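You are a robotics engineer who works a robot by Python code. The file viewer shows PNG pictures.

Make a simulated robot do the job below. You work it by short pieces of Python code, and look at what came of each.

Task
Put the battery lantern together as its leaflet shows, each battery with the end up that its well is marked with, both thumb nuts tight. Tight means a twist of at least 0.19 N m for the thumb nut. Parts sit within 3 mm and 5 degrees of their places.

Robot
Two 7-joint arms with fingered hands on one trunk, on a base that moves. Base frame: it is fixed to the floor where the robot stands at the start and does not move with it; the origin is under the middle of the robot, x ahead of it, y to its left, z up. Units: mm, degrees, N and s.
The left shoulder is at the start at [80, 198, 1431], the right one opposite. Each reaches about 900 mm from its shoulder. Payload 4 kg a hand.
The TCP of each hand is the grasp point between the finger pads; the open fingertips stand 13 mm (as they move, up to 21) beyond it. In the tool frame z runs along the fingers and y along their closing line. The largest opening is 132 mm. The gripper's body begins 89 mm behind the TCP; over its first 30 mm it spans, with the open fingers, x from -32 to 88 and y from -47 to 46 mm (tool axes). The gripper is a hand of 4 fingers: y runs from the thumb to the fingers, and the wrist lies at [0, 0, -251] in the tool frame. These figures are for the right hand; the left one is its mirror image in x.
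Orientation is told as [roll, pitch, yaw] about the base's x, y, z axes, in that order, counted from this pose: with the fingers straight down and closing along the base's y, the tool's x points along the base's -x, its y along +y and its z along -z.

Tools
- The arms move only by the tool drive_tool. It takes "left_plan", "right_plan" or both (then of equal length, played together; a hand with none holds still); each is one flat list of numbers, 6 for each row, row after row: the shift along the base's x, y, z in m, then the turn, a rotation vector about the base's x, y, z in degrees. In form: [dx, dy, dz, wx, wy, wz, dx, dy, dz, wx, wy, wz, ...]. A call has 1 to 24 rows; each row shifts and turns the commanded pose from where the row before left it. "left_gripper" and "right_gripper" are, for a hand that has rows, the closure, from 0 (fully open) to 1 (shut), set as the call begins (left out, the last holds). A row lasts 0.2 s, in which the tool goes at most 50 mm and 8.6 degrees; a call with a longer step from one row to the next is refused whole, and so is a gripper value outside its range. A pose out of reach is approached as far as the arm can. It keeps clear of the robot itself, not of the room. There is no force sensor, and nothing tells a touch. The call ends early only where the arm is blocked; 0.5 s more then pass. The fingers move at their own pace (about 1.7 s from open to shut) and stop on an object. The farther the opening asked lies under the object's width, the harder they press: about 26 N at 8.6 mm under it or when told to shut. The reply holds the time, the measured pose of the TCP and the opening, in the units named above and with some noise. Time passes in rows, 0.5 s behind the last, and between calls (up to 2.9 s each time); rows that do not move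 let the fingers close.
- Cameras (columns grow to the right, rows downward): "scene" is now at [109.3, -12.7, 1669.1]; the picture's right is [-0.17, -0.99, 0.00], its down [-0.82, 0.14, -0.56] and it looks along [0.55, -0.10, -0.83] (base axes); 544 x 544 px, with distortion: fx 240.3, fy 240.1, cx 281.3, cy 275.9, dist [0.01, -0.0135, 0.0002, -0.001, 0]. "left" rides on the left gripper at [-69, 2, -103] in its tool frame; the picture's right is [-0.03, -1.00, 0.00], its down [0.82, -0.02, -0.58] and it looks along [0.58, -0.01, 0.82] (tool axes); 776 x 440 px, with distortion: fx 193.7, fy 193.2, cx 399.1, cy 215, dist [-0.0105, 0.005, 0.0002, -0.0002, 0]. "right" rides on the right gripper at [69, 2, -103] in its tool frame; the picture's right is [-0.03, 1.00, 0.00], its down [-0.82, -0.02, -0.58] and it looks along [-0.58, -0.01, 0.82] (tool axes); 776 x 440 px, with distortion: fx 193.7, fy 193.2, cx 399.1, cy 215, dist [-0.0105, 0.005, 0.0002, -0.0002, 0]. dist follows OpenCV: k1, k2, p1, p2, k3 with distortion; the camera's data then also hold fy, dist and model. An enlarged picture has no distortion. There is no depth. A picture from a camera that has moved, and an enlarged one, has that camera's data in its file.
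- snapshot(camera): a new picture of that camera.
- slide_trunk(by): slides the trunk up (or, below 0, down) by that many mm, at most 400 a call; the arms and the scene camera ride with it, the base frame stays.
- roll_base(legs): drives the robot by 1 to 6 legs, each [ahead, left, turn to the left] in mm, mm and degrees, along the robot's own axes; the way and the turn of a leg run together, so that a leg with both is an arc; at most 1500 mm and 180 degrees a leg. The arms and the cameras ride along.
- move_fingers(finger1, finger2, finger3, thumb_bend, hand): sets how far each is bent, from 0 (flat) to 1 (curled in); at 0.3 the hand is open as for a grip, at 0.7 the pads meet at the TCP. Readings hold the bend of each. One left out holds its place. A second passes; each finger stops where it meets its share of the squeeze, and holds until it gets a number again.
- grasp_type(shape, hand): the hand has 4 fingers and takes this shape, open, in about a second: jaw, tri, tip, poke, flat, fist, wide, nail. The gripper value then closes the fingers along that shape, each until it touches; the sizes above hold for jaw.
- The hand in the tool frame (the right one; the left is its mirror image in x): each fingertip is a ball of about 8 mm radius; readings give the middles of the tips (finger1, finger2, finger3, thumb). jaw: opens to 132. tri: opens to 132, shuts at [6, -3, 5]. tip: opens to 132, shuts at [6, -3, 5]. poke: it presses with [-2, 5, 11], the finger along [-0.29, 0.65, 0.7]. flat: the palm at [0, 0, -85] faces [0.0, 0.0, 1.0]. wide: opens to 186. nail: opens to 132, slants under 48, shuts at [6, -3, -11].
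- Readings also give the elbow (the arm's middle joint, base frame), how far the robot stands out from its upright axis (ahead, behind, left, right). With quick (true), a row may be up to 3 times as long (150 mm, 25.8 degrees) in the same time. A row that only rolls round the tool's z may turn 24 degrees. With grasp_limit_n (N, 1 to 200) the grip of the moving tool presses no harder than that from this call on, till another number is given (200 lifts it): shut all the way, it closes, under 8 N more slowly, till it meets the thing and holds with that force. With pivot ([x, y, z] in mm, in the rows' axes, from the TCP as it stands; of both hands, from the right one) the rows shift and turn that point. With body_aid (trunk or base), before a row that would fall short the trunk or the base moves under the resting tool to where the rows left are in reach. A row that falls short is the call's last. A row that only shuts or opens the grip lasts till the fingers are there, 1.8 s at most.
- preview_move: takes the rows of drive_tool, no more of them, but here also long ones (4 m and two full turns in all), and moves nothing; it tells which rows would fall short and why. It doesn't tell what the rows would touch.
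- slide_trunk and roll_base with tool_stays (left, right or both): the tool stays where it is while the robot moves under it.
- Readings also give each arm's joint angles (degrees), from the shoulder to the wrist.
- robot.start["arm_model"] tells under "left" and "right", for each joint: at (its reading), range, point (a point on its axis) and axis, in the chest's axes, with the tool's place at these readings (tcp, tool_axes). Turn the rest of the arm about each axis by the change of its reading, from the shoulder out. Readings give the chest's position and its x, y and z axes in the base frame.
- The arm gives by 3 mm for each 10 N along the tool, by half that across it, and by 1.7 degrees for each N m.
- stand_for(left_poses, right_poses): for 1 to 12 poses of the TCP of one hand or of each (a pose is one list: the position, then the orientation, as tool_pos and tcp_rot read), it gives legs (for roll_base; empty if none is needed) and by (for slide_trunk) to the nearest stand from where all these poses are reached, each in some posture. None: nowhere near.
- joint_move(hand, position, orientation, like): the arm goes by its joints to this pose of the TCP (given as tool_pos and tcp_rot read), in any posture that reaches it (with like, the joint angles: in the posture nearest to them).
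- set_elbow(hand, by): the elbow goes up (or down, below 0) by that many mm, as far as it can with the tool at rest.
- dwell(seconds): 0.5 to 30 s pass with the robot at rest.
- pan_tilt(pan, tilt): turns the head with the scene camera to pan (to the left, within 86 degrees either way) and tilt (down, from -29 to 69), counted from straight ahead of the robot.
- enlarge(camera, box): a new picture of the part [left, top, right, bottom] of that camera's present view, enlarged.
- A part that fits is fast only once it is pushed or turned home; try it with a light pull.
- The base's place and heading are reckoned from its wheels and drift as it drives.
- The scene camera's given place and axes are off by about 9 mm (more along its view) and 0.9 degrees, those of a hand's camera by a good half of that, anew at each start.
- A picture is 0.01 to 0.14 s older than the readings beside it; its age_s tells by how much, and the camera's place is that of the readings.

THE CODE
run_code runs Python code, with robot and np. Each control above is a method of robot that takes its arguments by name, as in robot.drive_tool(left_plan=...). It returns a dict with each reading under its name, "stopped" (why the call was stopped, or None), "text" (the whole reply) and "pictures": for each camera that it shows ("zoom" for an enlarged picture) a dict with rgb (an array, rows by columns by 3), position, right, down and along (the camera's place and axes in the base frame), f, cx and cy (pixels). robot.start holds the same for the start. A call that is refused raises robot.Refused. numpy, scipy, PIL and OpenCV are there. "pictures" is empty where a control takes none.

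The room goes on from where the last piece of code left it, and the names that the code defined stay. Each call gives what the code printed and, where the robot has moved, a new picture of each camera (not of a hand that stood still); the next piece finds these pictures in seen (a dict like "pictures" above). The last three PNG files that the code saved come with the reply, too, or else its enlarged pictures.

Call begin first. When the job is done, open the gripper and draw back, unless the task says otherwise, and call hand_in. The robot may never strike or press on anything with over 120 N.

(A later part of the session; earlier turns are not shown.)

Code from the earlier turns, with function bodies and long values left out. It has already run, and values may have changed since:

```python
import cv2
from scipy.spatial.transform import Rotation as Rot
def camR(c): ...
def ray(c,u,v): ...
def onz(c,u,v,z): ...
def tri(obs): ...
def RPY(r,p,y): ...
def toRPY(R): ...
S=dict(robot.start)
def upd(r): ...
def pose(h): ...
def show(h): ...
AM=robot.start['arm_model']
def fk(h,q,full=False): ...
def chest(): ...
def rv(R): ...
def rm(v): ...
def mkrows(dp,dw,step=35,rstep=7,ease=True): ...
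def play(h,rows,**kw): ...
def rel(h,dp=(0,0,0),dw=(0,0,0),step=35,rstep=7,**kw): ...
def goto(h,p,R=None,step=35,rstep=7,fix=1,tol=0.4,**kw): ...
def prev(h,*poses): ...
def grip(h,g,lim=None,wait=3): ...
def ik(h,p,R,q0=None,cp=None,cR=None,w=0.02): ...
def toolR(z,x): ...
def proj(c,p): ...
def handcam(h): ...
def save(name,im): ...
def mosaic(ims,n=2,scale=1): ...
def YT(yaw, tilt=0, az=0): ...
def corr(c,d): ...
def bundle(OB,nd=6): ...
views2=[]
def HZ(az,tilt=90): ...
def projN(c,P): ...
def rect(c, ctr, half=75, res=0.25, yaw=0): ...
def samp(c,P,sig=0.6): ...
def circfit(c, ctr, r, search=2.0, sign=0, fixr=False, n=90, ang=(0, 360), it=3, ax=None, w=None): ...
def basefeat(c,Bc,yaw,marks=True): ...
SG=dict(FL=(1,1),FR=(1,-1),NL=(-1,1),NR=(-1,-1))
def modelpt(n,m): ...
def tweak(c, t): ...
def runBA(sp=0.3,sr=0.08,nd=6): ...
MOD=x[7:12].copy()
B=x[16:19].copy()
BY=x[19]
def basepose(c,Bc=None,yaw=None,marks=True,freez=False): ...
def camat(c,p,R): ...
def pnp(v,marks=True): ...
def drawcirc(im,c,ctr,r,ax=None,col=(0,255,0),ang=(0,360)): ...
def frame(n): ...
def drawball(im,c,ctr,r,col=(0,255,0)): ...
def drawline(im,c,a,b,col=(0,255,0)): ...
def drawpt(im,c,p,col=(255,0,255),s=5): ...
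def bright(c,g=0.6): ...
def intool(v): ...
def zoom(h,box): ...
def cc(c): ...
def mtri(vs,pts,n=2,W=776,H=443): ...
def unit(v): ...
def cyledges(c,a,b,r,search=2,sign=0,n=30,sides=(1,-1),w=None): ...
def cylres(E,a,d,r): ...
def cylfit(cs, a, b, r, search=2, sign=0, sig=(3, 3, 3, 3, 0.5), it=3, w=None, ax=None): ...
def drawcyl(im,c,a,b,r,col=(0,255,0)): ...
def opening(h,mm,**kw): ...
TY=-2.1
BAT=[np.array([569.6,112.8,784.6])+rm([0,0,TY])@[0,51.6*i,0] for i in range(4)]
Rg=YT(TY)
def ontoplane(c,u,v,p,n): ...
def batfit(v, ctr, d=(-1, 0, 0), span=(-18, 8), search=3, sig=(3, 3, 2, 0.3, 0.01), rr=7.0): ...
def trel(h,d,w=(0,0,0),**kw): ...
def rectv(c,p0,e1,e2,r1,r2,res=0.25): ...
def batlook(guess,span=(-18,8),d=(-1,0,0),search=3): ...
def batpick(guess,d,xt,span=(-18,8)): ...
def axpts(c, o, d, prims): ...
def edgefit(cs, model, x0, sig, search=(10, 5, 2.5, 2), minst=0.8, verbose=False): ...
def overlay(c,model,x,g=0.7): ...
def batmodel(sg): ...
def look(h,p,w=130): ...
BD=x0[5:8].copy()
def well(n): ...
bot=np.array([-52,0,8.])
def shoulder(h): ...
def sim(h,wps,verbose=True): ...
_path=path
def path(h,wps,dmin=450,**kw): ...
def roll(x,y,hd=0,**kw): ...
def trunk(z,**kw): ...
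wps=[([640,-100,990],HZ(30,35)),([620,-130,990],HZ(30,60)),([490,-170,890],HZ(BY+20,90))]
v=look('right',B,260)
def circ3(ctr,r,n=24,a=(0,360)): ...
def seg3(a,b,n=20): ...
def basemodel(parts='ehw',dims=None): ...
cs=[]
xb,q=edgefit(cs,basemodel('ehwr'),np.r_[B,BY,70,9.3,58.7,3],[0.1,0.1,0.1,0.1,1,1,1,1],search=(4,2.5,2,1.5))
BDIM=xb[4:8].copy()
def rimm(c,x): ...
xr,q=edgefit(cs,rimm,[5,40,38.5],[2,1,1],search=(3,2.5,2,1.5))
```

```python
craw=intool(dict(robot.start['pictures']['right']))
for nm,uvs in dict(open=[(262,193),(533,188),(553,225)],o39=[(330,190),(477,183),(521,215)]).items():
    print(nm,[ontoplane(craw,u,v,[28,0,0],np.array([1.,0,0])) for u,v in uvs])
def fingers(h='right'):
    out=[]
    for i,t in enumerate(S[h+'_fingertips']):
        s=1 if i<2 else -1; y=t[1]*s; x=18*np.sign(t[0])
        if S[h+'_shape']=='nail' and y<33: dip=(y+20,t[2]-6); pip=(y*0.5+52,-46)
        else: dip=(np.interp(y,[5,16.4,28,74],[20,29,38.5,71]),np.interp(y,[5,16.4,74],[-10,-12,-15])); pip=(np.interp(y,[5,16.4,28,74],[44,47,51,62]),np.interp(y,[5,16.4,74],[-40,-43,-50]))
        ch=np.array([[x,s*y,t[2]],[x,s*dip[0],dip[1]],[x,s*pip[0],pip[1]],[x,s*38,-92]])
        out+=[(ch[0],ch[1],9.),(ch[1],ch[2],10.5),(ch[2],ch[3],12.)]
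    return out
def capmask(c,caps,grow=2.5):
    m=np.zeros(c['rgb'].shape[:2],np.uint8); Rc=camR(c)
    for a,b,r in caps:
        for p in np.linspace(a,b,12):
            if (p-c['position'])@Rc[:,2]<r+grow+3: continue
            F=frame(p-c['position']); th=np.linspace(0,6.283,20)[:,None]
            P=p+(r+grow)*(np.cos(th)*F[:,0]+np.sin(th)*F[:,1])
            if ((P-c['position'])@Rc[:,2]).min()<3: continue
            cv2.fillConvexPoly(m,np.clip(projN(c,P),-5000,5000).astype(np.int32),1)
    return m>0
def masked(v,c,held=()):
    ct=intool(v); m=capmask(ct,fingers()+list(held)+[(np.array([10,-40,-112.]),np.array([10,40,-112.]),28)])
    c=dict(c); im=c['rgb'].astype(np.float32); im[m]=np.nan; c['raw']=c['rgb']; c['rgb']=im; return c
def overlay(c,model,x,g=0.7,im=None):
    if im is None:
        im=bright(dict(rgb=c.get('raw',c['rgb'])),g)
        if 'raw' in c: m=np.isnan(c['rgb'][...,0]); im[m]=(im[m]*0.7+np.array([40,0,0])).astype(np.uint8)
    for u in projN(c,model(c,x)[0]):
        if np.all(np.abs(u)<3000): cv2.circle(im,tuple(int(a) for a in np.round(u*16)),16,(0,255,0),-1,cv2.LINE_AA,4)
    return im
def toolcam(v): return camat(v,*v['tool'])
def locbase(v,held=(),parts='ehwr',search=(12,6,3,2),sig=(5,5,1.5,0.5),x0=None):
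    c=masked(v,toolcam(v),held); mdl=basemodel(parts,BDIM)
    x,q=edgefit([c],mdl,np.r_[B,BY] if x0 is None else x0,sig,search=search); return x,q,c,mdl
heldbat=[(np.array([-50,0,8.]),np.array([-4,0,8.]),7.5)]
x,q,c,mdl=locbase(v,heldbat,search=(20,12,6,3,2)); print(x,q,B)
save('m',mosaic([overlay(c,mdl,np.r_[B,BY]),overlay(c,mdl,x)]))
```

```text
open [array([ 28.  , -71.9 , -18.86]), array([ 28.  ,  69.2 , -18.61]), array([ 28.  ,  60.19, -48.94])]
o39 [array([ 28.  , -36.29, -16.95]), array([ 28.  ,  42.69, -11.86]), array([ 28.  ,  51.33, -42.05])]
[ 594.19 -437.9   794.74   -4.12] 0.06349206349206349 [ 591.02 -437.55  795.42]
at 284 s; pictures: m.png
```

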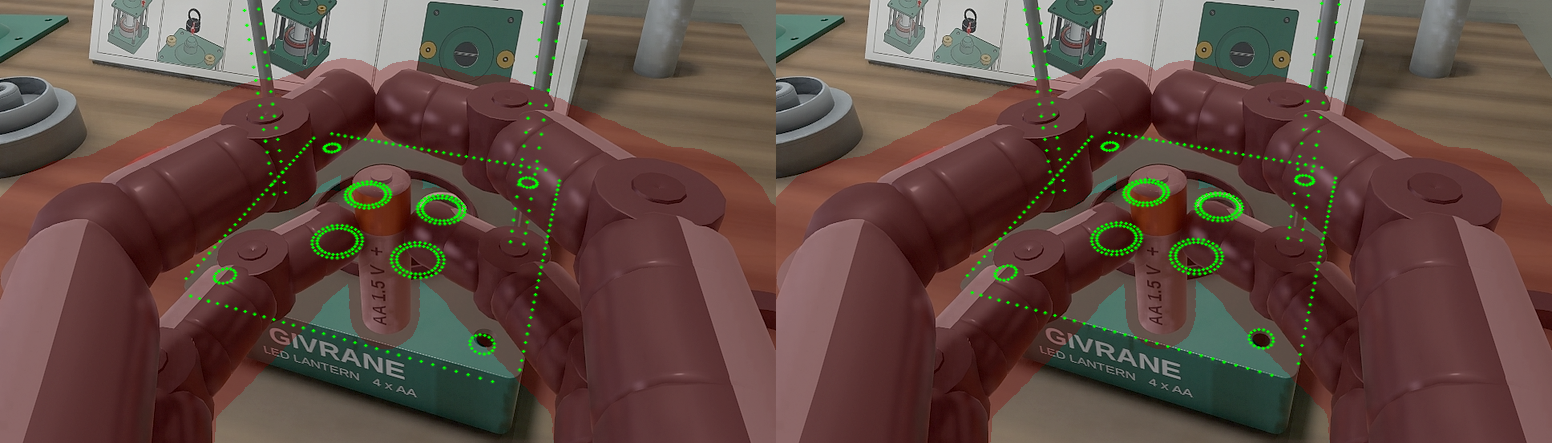

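```python
def fingers(h='right'):
    out=[]
    for i,t in enumerate(S[h+'_fingertips']):
        s=1 if i<2 else -1; y=t[1]*s; x=18*np.sign(t[0])
        if S[h+'_shape']=='nail' and y<33: dip=(y+20,t[2]-6); pip=(y*0.5+52,-46)
        else: dip=(np.interp(y,[5,16.4,28,74],[20,29,39.5,70.5]),np.interp(y,[5,16.4,74],[-11,-12.5,-17])); pip=(np.interp(y,[5,16.4,28,74],[44,47,51,60]),np.interp(y,[5,16.4,74],[-41,-43,-49]))
        ch=np.array([[x,s*y,t[2]],[x,s*dip[0],dip[1]],[x,s*pip[0],pip[1]],[x,s*40,-80]])
        out+=[(ch[0],ch[1],8.3),(ch[1],ch[2],9.3),(ch[2],ch[3],10.)]
    return out
def masked(v,c,held=()):
    ct=intool(v); m=capmask(ct,fingers()+list(held),grow=1.0)
    # palm
    yy,xx=np.mgrid[:m.shape[0],:m.shape[1]]; m|=((yy-ct['cy'])/ct['f']>(348-215)/193.2)
    c=dict(c); im=c['rgb'].astype(np.float32); im[m]=np.nan; c['raw']=c['rgb']; c['rgb']=im; return c
B=B+[3,-0.3,0]
Rp=HZ(BY+20)
tgt=well('FL')+[0,0,30]-Rp@bot
path('right',[(tgt-Rp[:,2]*100,Rp),(tgt-Rp[:,2]*35,Rp)],step=15,fix=0)
v=look('right',B,200)
x,q,c,mdl=locbase(v,heldbat); print(x,q,B)
save('m',overlay(c,mdl,x)); z=look('scene',B+[0,0,30],70); save('s',bright(z,0.8))
```

```text
right pos [572.3, -429.4, 879.1] rot [91.2, 89.8, -73.4] open 9.2 q [17.4, -12.9, 26.1, 62.4, 122.1, -40.9, -15.3] t 288.0 stopped None
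[ 594.65 -439.06  796.1    -4.24] 0.2400793650793651 [ 594.02 -437.85  795.42]
at 288 s; pictures: scene, right, m.png, s.png
```

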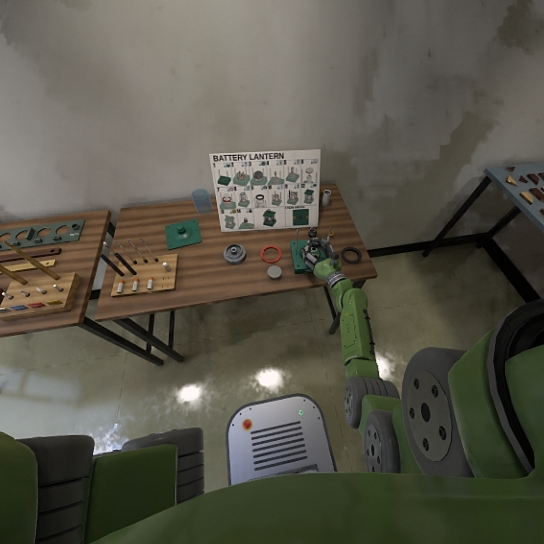

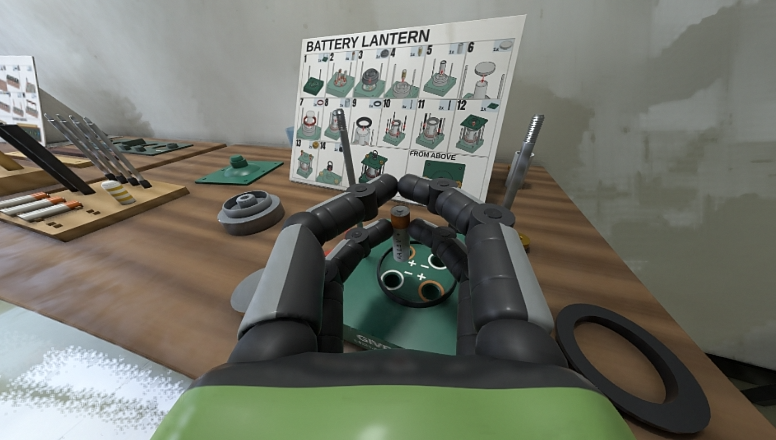

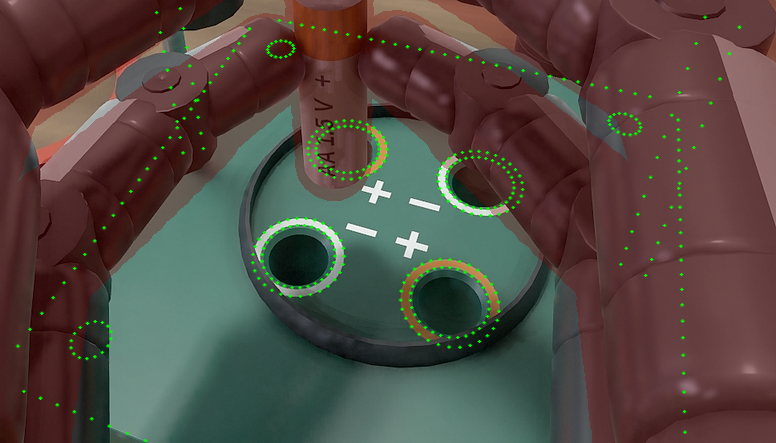

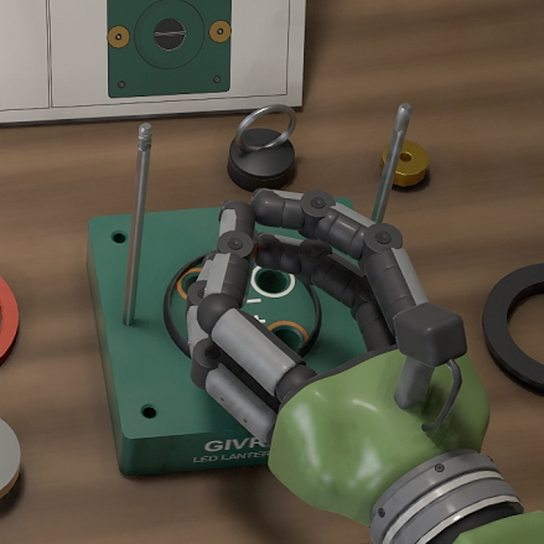

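```python
BD2=BD*0.982
def heldbatfit(sg,x0=None):
    p,R=pose('right'); v=look('right',p+R@[-26,0,6],130); c=intool(v)
    x,q=edgefit([c],batmodel(sg),np.r_[-26,0,6.3,0,0,BD2] if x0 is None else x0,[3,2,1,5,5,0,0,0],search=(14,8,4,2.5,2))
    d=unit([1,np.radians(x[3]),np.radians(x[4])]); b=x[:3]-d*x[6]/2
    print('held',x[:5],'q %.2f'%q,'bottom',b); return b,d,x,overlay(c,batmodel(sg),x)
def wellerr(n,b,parts='ehwr'):
    global B,BY
    v=look('right',B,200); x,q,c,mdl=locbase(v,heldbat,parts=parts,search=(8,4,2.5,2),sig=(3,3,1.5,0.3)); p,R=v['tool']
    a_,b_=SG[n]; w=x[:3]+rm([0,0,x[3]])@np.array([19.04*a_,19.04*b_,0]); e=w-(p+R@b)
    print('base',x,'q %.2f'%q,'well-bottom',e); im=overlay(c,mdl,x); drawcirc(im,c,p+R@b,7,col=(255,0,255)); return e,x,im
B=x[:3].copy(); BY=x[3]
bot,dd,xh,im1=heldbatfit(1)
Rp=HZ(BY+20); Rp=Rot.align_vectors([[0,0,1]],[Rp@dd])[0].as_matrix()@Rp
path('right',[(well('FL')+[0,0,28]-Rp@bot,Rp),(well('FL')+[0,0,10]-Rp@bot,Rp)],step=8,fix=0)
e,x,im2=wellerr('FL',bot)
rel('right',[e[0],e[1],e[2]+4],step=4)
e,x,im3=wellerr('FL',bot)
z=look('scene',B+[0,0,30],60)
save('m',mosaic([im1,im2,im3,bright(z,0.8)[50:493]]))
```

```text
held [-26.57   0.22   7.52  -0.41  -0.31] q 0.93 bottom [-50.45   0.39   7.65]
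right pos [608.3, -424.4, 855.3] rot [-54.3, 89.3, 141.4] open 9.2 q [15.0, -1.5, 18.5, 53.8, 129.6, -40.7, -23.3] t 291.3 stopped None
base [ 593.58 -439.98  796.33   -4.  ] q 0.21 well-bottom [-1.39 -0.   -8.47]
base [ 593.12 -438.63  796.35   -4.07] q 0.21 well-bottom [ 0.94  0.13 -4.86]
at 292 s; pictures: scene, right, m.png
```

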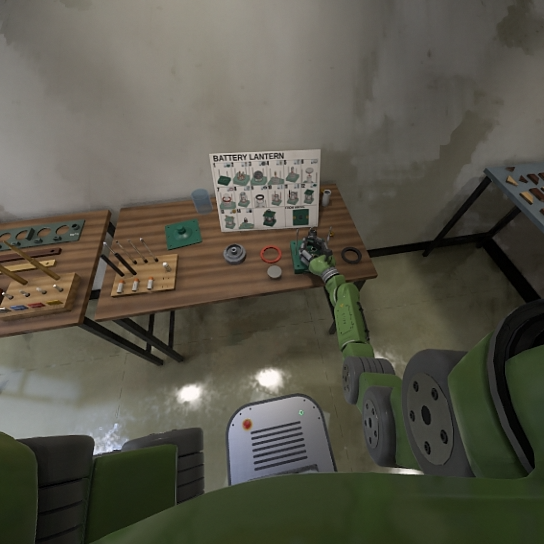

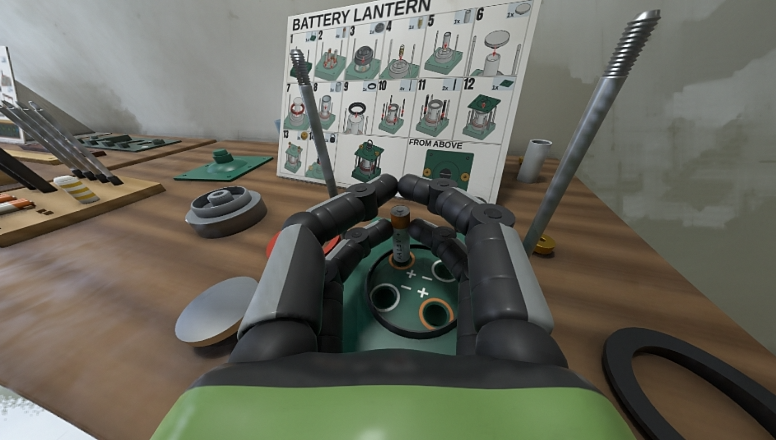

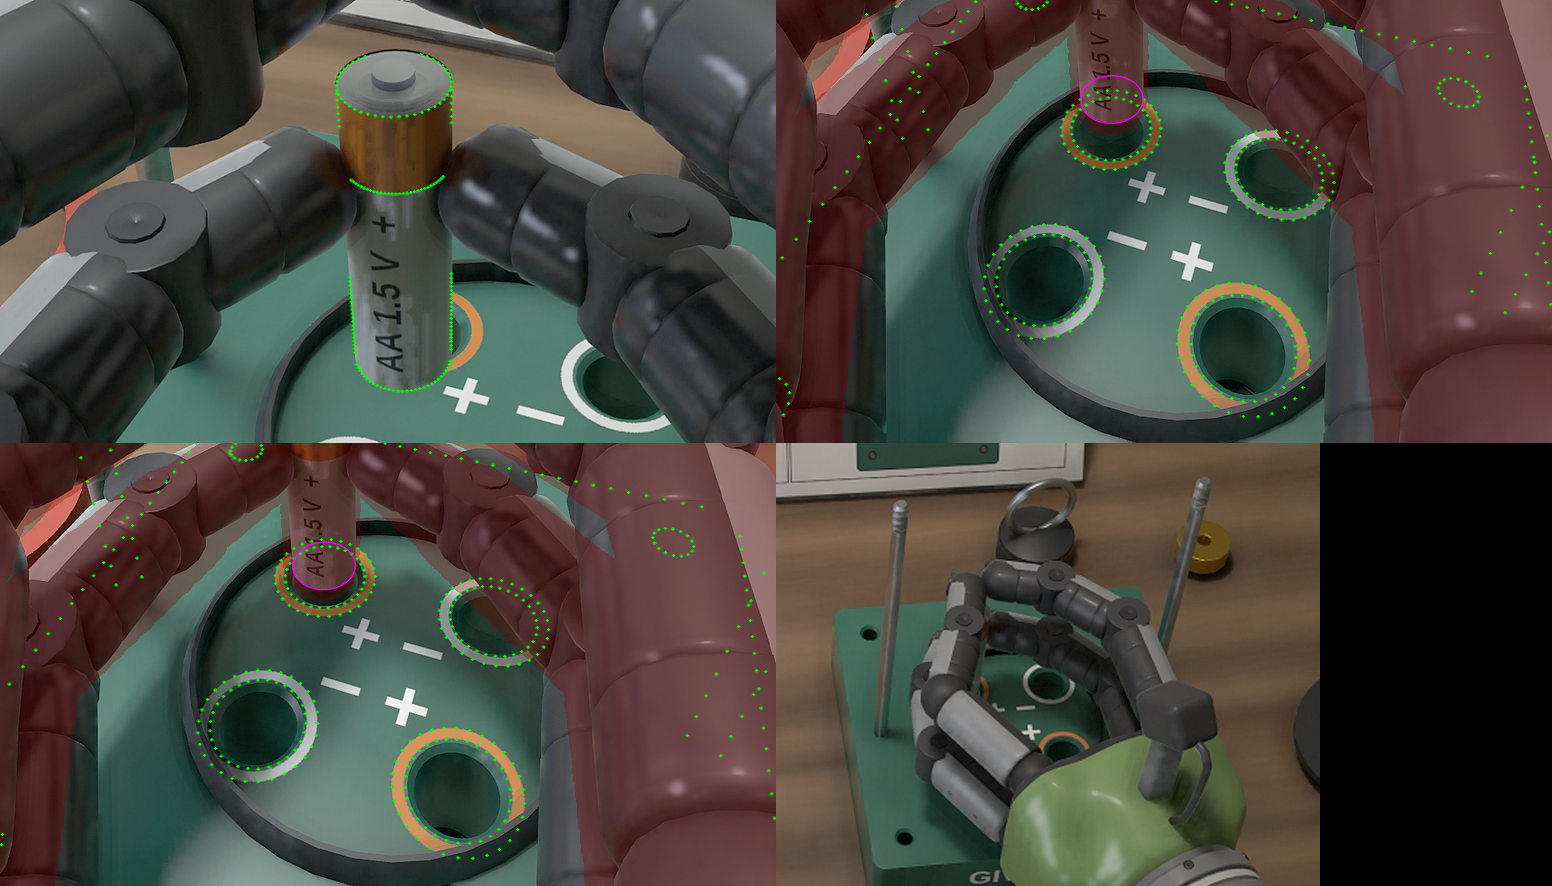

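```python
rel('right',[1.3,0.2,-2],step=4)
e,x,im1=wellerr('FL',bot)
rel('right',[0,0,-6],step=3)
e,x,im2=wellerr('FL',bot)
p,R=pose('right'); v=look('right',p+R@[-30,0,6],130)
save('m',mosaic([im1,im2,overlay(intool(v),batmodel(1),xh)])); print(S['right_fingertips'])
```

```text
base [ 594.05 -438.05  796.17   -4.14] q 0.22 well-bottom [-0.61 -0.19 -3.24]
base [ 593.42 -438.23  795.96   -4.  ] q 0.19 well-bottom [ 0.18 -0.3   2.25]
[[18.9, 6.6, 1.0], [-18.4, 13.1, 5.6], [-18.4, -12.1, 5.0], [18.2, -7.2, 2.9]]
at 294 s; pictures: scene, right, m.png
```

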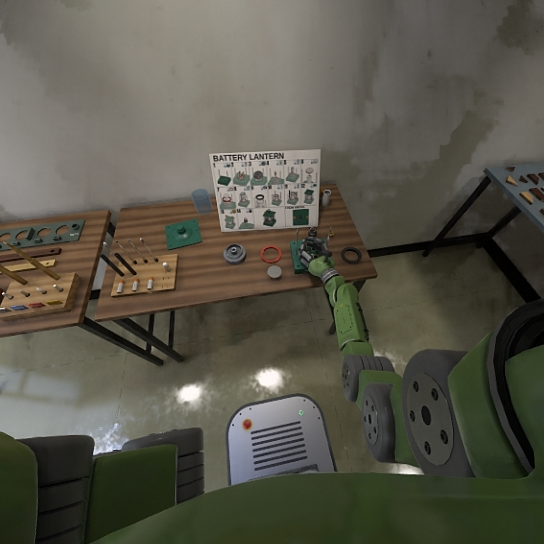

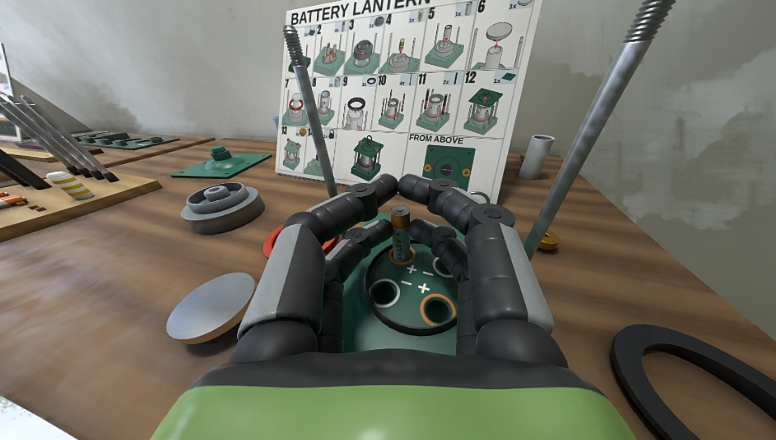

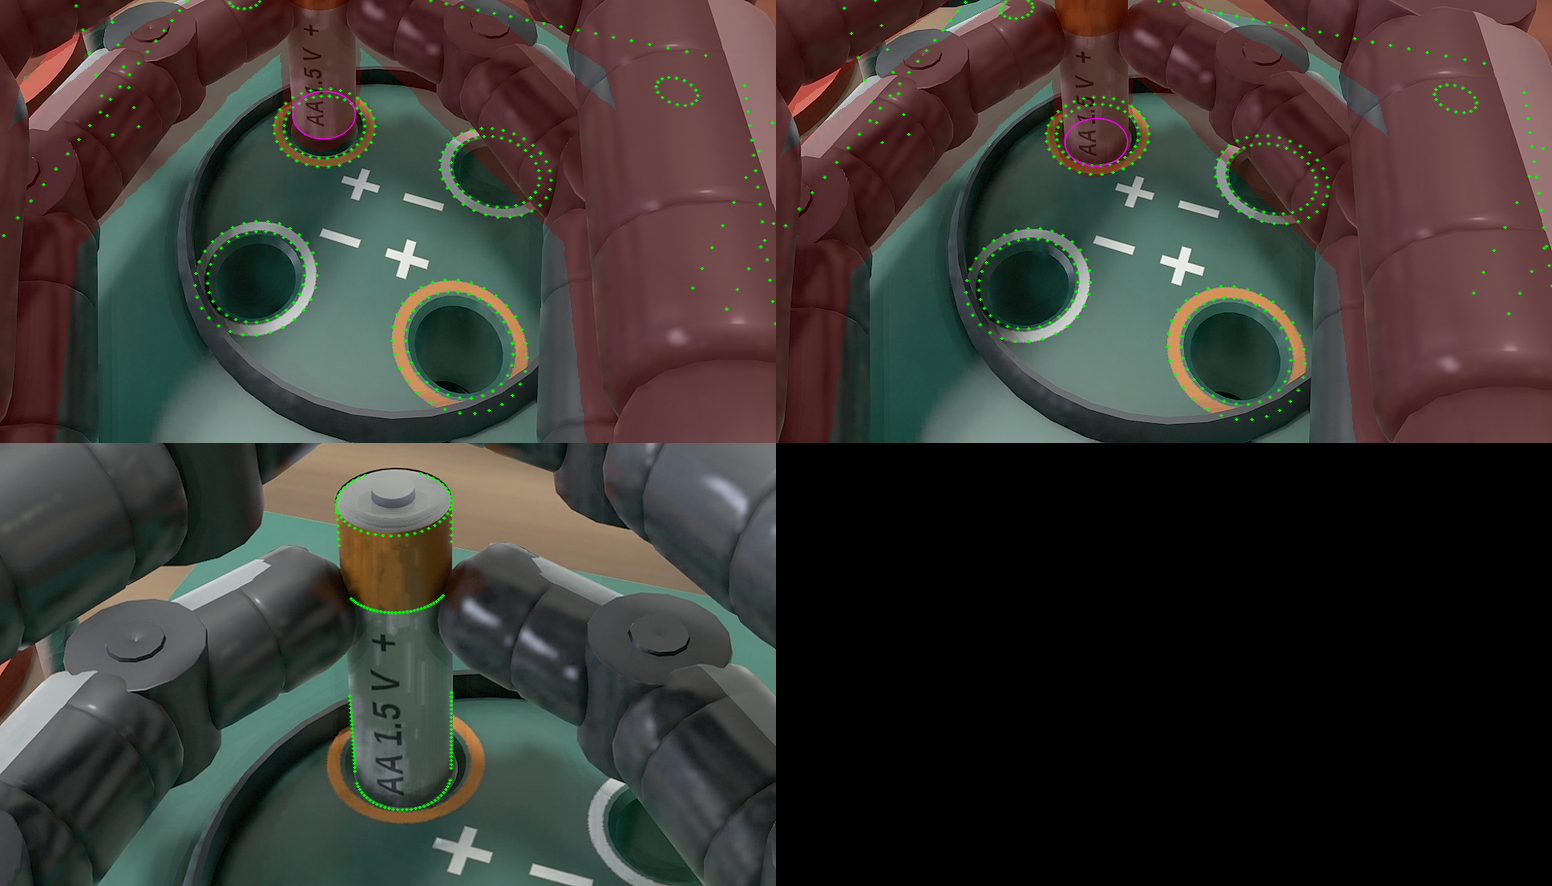

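```python
rel('right',[0,0,-10.5],step=3)
e,x,im1=wellerr('FL',bot)
p,R=pose('right'); v=look('right',p+R@[-30,0,6],130); im2=overlay(intool(v),batmodel(1),xh)
ok=e[2]>10
if ok:
    opening('right',19)
    v=look('right',p+R@[-40,0,6],130)
save('m',mosaic([im1,im2,bright(v)]))
```

```text
base [ 593.88 -438.81  796.44   -4.11] q 0.15 well-bottom [-0.12 -0.41 12.94]
open 18.4 tips [[18.6, 18.1, 4.1], [-18.8, 18.1, 5.9], [-18.7, -18.3, 4.4], [17.3, -17.1, 5.2]] [0.64, 0.64, 0.64, 0.65]
at 297 s; pictures: scene, right, m.png
```

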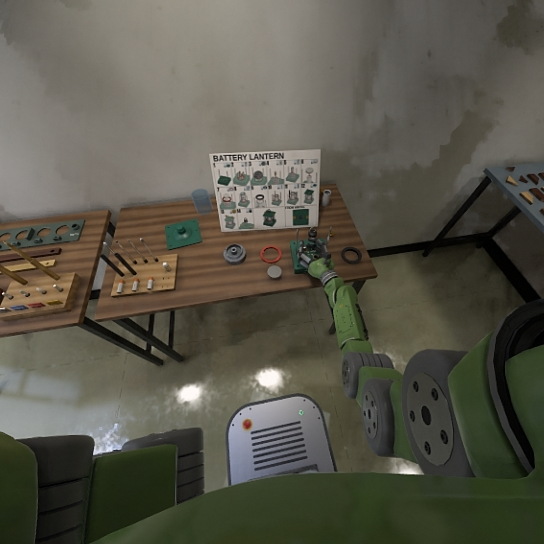

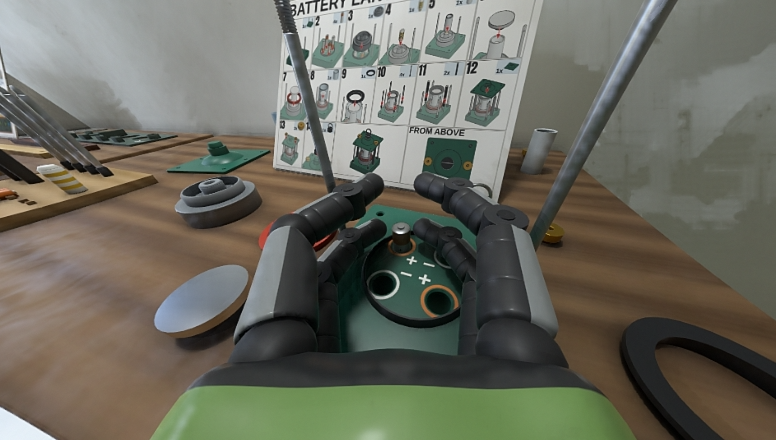

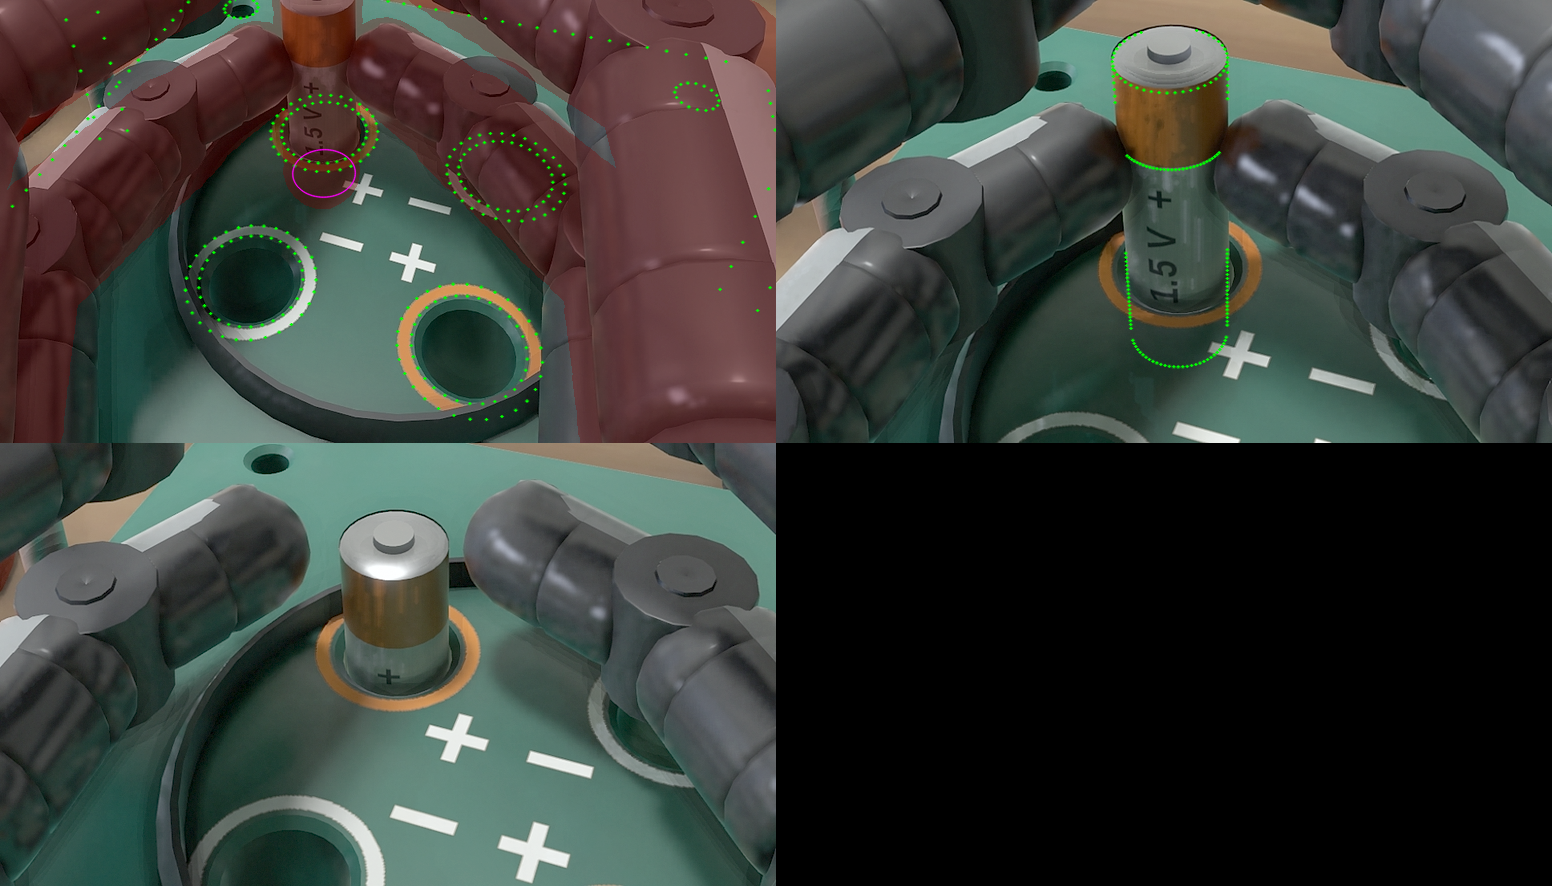

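```python
def rb(p): cp=chest()[0]; return np.array([p[0]+cp[0],p[1]+cp[1],p[2]])
def to_tray_from_level():
    roll(-20,200)
    path('right',[(rb([680,-215,990]),HZ(30,60)),(rb([700,-185,990]),HZ(30,35)),(rb([580,-195,900]),HZ(10,8))],step=30,rstep=6,fix=0)
    path('right',[(rb([560,-195,900]),YT(-90)),(rb([560,-195,900]),YT(TY))],rstep=8.4,fix=0)
rel('right',[0,0,32],step=10)
p,R=pose('right'); path('right',[(p-R[:,2]*115+[0,0,12],R)],step=20,fix=0,dmin=440)
v=look('right',B,200); save('m',bright(v,0.8))
to_tray_from_level()
opening('right',24,lim=5)
path('right',[([520,160,860],Rg),(BAT[1]-Rg@[-26,0,40],Rg)],step=25,fix=0)
ctr,d,v=batlook([-26,0,40],search=5); save('b',bright(v,0.8))
```

```text
right pos [497.1, -453.4, 877.9] rot [-55.8, 89.5, 140.0] open 18.6 q [27.5, -24.5, 27.6, 72.4, 118.4, -51.9, -6.3] t 300.9 stopped None
robot [-19.1, 189.9, 0.5] [-20.7, 185.0, 1308.8] None
right pos [559.3, -9.3, 899.0] rot [-0.2, 8.1, -170.0] open 18.6 q [1.6, -4.5, 74.4, 32.4, 40.3, -115.7, 117.7] t 309.8 stopped None
right pos [541.6, -6.7, 898.8] rot [0.0, 0.2, -2.4] open 18.6 q [0.4, 5.6, 55.2, 48.5, 54.7, -141.0, -32.9] t 315.7 stopped None
open 23.4 tips [[17.6, 20.4, 5.4], [-17.8, 20.2, 5.2], [-17.8, -19.1, 5.0], [17.9, -19.1, 5.4]] [0.63, 0.63, 0.63, 0.63]
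right pos [545.8, 165.4, 824.3] rot [-0.3, 0.0, -2.0] open 23.4 q [-19.2, 15.5, 42.1, 37.8, 39.2, -117.2, -28.9] t 320.6 stopped None
bat ctr [-22.15  -0.81  41.22] dir [-57.3   0.1  -0. ] e 0.002 tcp [545.8 165.4 824.3]
at 321 s; pictures: scene, right, left, m.png, b.png
```

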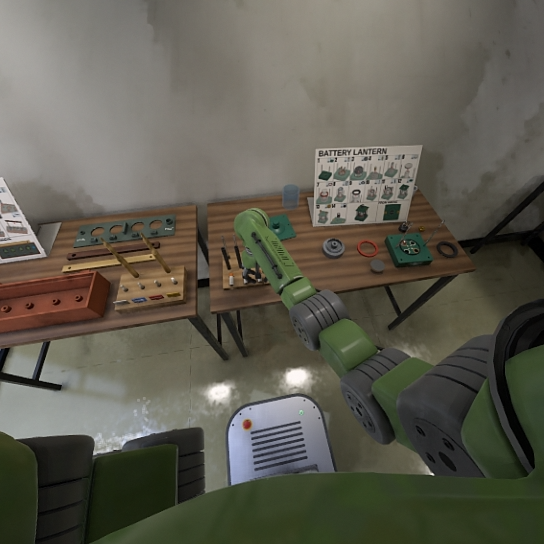

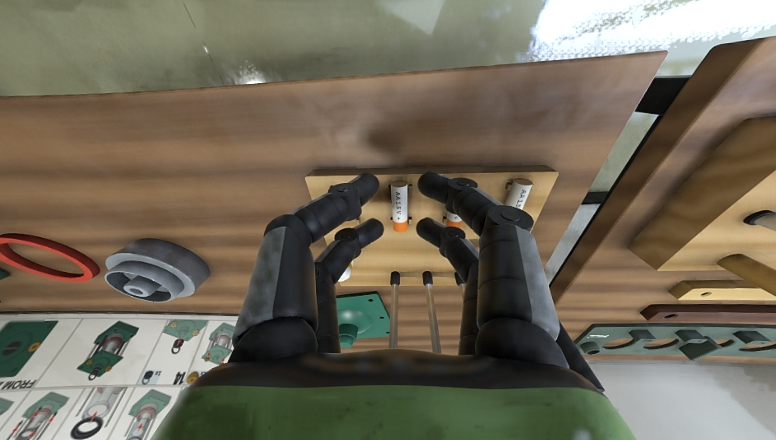

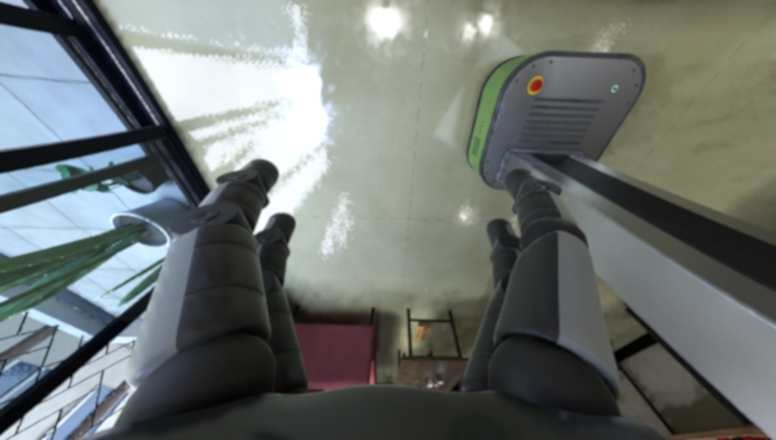

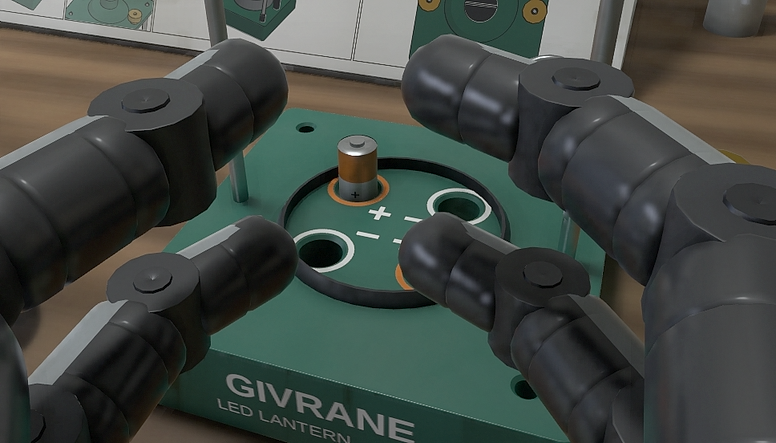

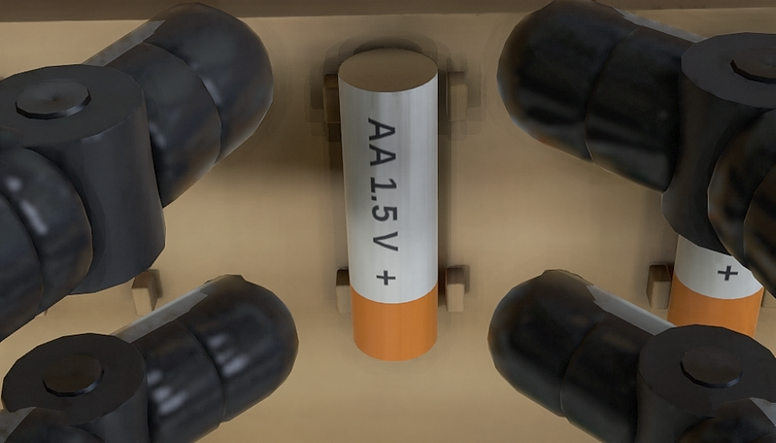

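```python
v=batpick(np.array([-22,-0.8,41.]),(-1,0,0),-24.5)
bot,dd,xh,im1=heldbatfit(-1,np.r_[-24.5,0,6.3,0,0,BD2]); save('m',im1)
```

```text
bat ctr [-22.15  -0.81  41.09] dir [-57.3   0.1  -0. ] e 0.002 tcp [545.8 165.4 824.3]
bat ctr [-25.15   1.02  16.05] dir [-57.3   0.1   0. ] e 0.002 tcp [542.8 161.9 798.8]
bat ctr [-23.9   -0.01   8.85] dir [-57.3   0.1   0. ] e 0.000 tcp [545.1 164.1 792.1]
bat ctr [-24.15  -0.92   7.06] dir [-57.3   0.1   0. ] e 0.001 tcp [543.5 165.6 790.6]
open 8.6 tips [[17.5, 6.5, 2.8], [-17.8, 12.1, 5.0], [-18.1, -12.7, 5.3], [17.9, -8.2, 3.7]] [0.71, 0.68, 0.67, 0.68]
8.6 [[17.5, 6.5, 2.8], [-17.8, 12.1, 5.0], [-18.1, -12.7, 5.3], [17.9, -8.2, 3.7]]
held [-22.53  -0.81   5.34   0.03  -1.04] q 0.88 bottom [-46.4   -0.83   5.78]
at 328 s; pictures: scene, right, m.png
```

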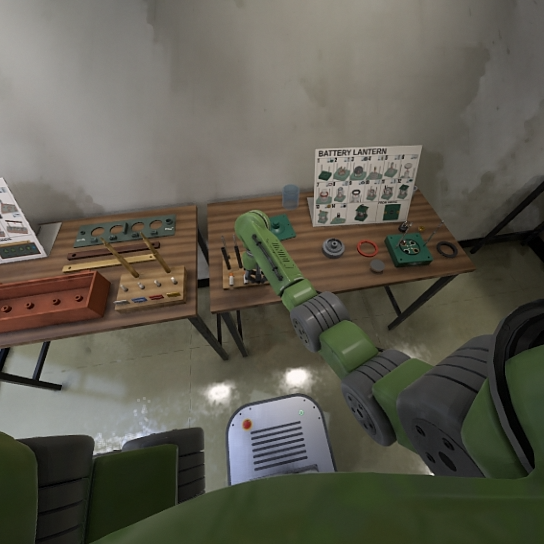

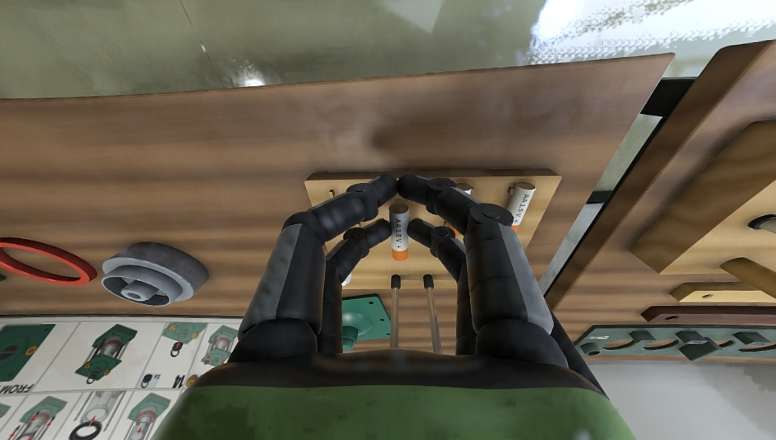

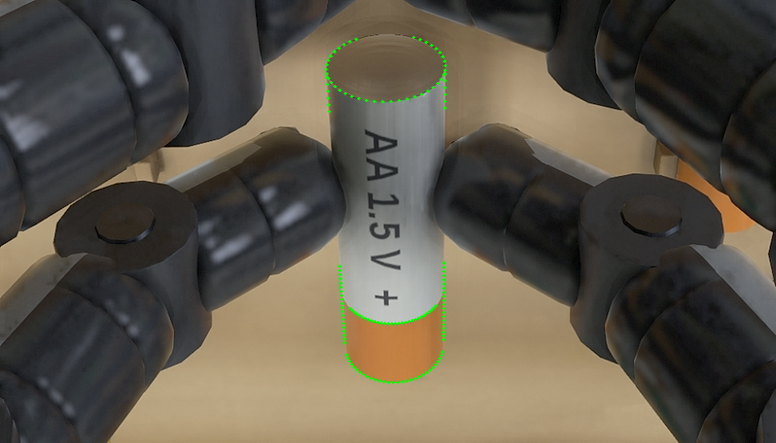

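```python
def tray_to_tilt():
    p,R=pose('right')
    path('right',[([min(p[0],545),p[1],865],R),(rb([560,-195,900]),YT(TY)),(rb([560,-195,900]),YT(-90)),(rb([580,-195,900]),HZ(10,8))],rstep=7,fix=0)
tray_to_tilt()
wps=[(rb([680,-175,1000]),HZ(35,35)),(rb([640,-140,1010]),HZ(50,65)),(rb([560,-130,1010]),HZ(BY+60,90))]
sim('right',wps)
path('right',wps,step=25,rstep=5,fix=0)
roll(50,-330); show('right')
v=look('right',B,200); z=look('scene',B+[0,0,100],110)
```

```text
right pos [560.2, -4.6, 901.0] rot [0.0, 8.1, -170.0] open 8.6 q [0.8, -4.7, 83.5, 18.9, 36.5, -109.1, 115.0] t 336.8 stopped None
  q [  8   4  76  27  52 -97  79] d 497
  q [ 16 -14  73  42  85 -88  47] d 472
  q [ 23 -26  66  48 118 -94  27] d 474
{'dmin': 466, 'dmax': 497, 'J2min': -26, 'J6min': 88, 'J7': (27, 106), 'err': np.float64(0.0)}
right pos [540.0, 60.4, 1010.6] rot [-165.3, 89.9, 70.2] open 8.6 q [23.0, -27.5, 68.4, 46.8, 118.5, -93.1, 25.4] t 343.4 stopped None
robot [50.5, -325.4, 0.6] [51.1, -326.1, 1309.8] None
right pos [612.1, -453.2, 1009.8] rot [130.9, 89.9, 6.6] open 8.6 q [23.0, -27.4, 68.3, 46.8, 118.6, -93.2, 25.5] t 346.7 stopped None
at 347 s; pictures: scene, right, left, 478_zoom.png, 480_zoom.png
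```

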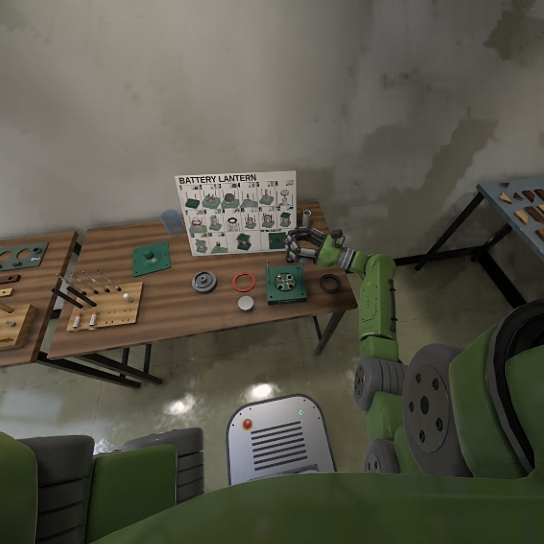

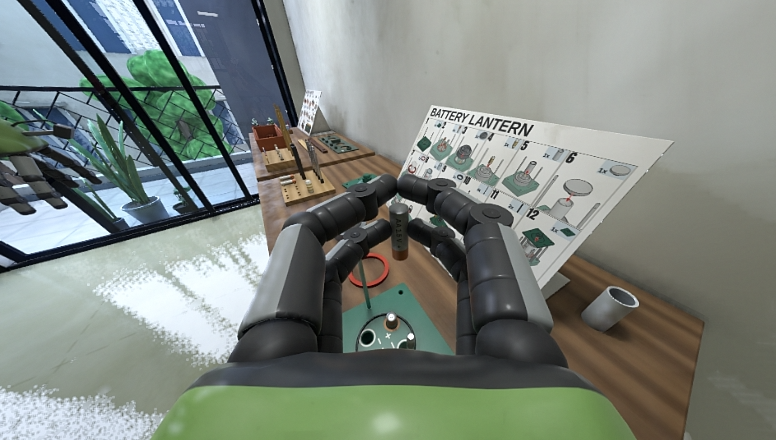

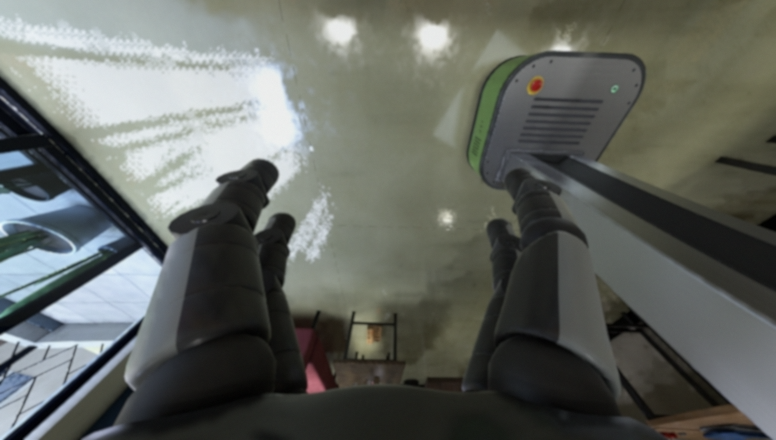

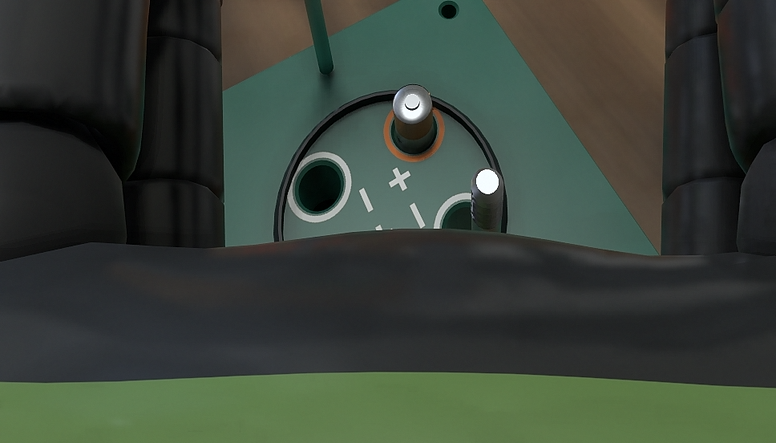

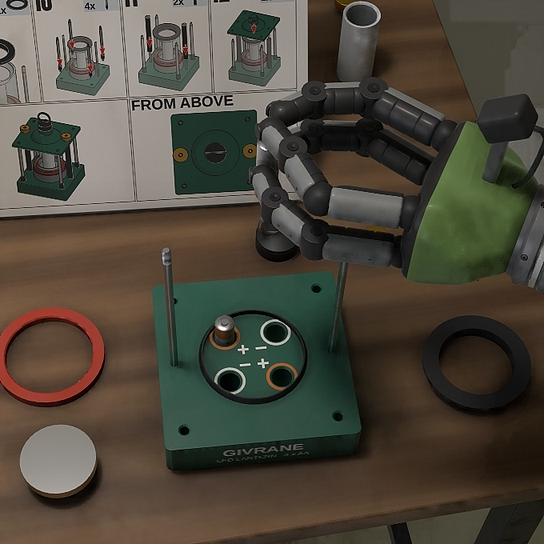

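```python
heldbat=[(np.array([-46,0,6.]),np.array([0,0,6.]),7.5)]
v=look('right',B+[15,25,0],200)
x,q,c,mdl=locbase(v,heldbat,search=(25,14,6,3,2)); print(x,q,B); im0=overlay(c,mdl,x)
assert q>0.12
B[:2]=x[:2]; BY=x[3]
bot,dd,xh,im1=heldbatfit(-1,xh)
Rp=HZ(BY+50); Rp=Rot.align_vectors([[0,0,1]],[Rp@dd])[0].as_matrix()@Rp
t=well('FR')-Rp@bot
path('right',[([t[0],t[1],1005],Rp),([t[0],t[1],975],Rp)],step=15,fix=0,dmin=440)
v=look('right',B+[15,0,40],300); x,q,c,mdl=locbase(v,heldbat); print(x,q)
z=look('scene',B+[0,0,100],110)
save('m',mosaic([im0,im1,overlay(c,mdl,x),bright(z,0.8)[:443]]))
```

```text
[ 594.6  -437.77  795.18   -4.06] 0.3968253968253968 [ 594.65 -439.06  796.1 ]
held [-22.7   -0.78   5.59  -0.01  -0.89] q 0.80 bottom [-46.57  -0.78   5.96]
right pos [606.7, -462.6, 974.0] rot [-23.7, 89.0, -158.0] open 8.6 q [22.1, -35.1, 66.6, 52.0, 114.3, -79.4, 16.2] t 349.5 stopped None
[ 592.76 -438.89  796.07   -3.96] 0.5595238095238095
at 350 s; pictures: scene, right, m.png
```

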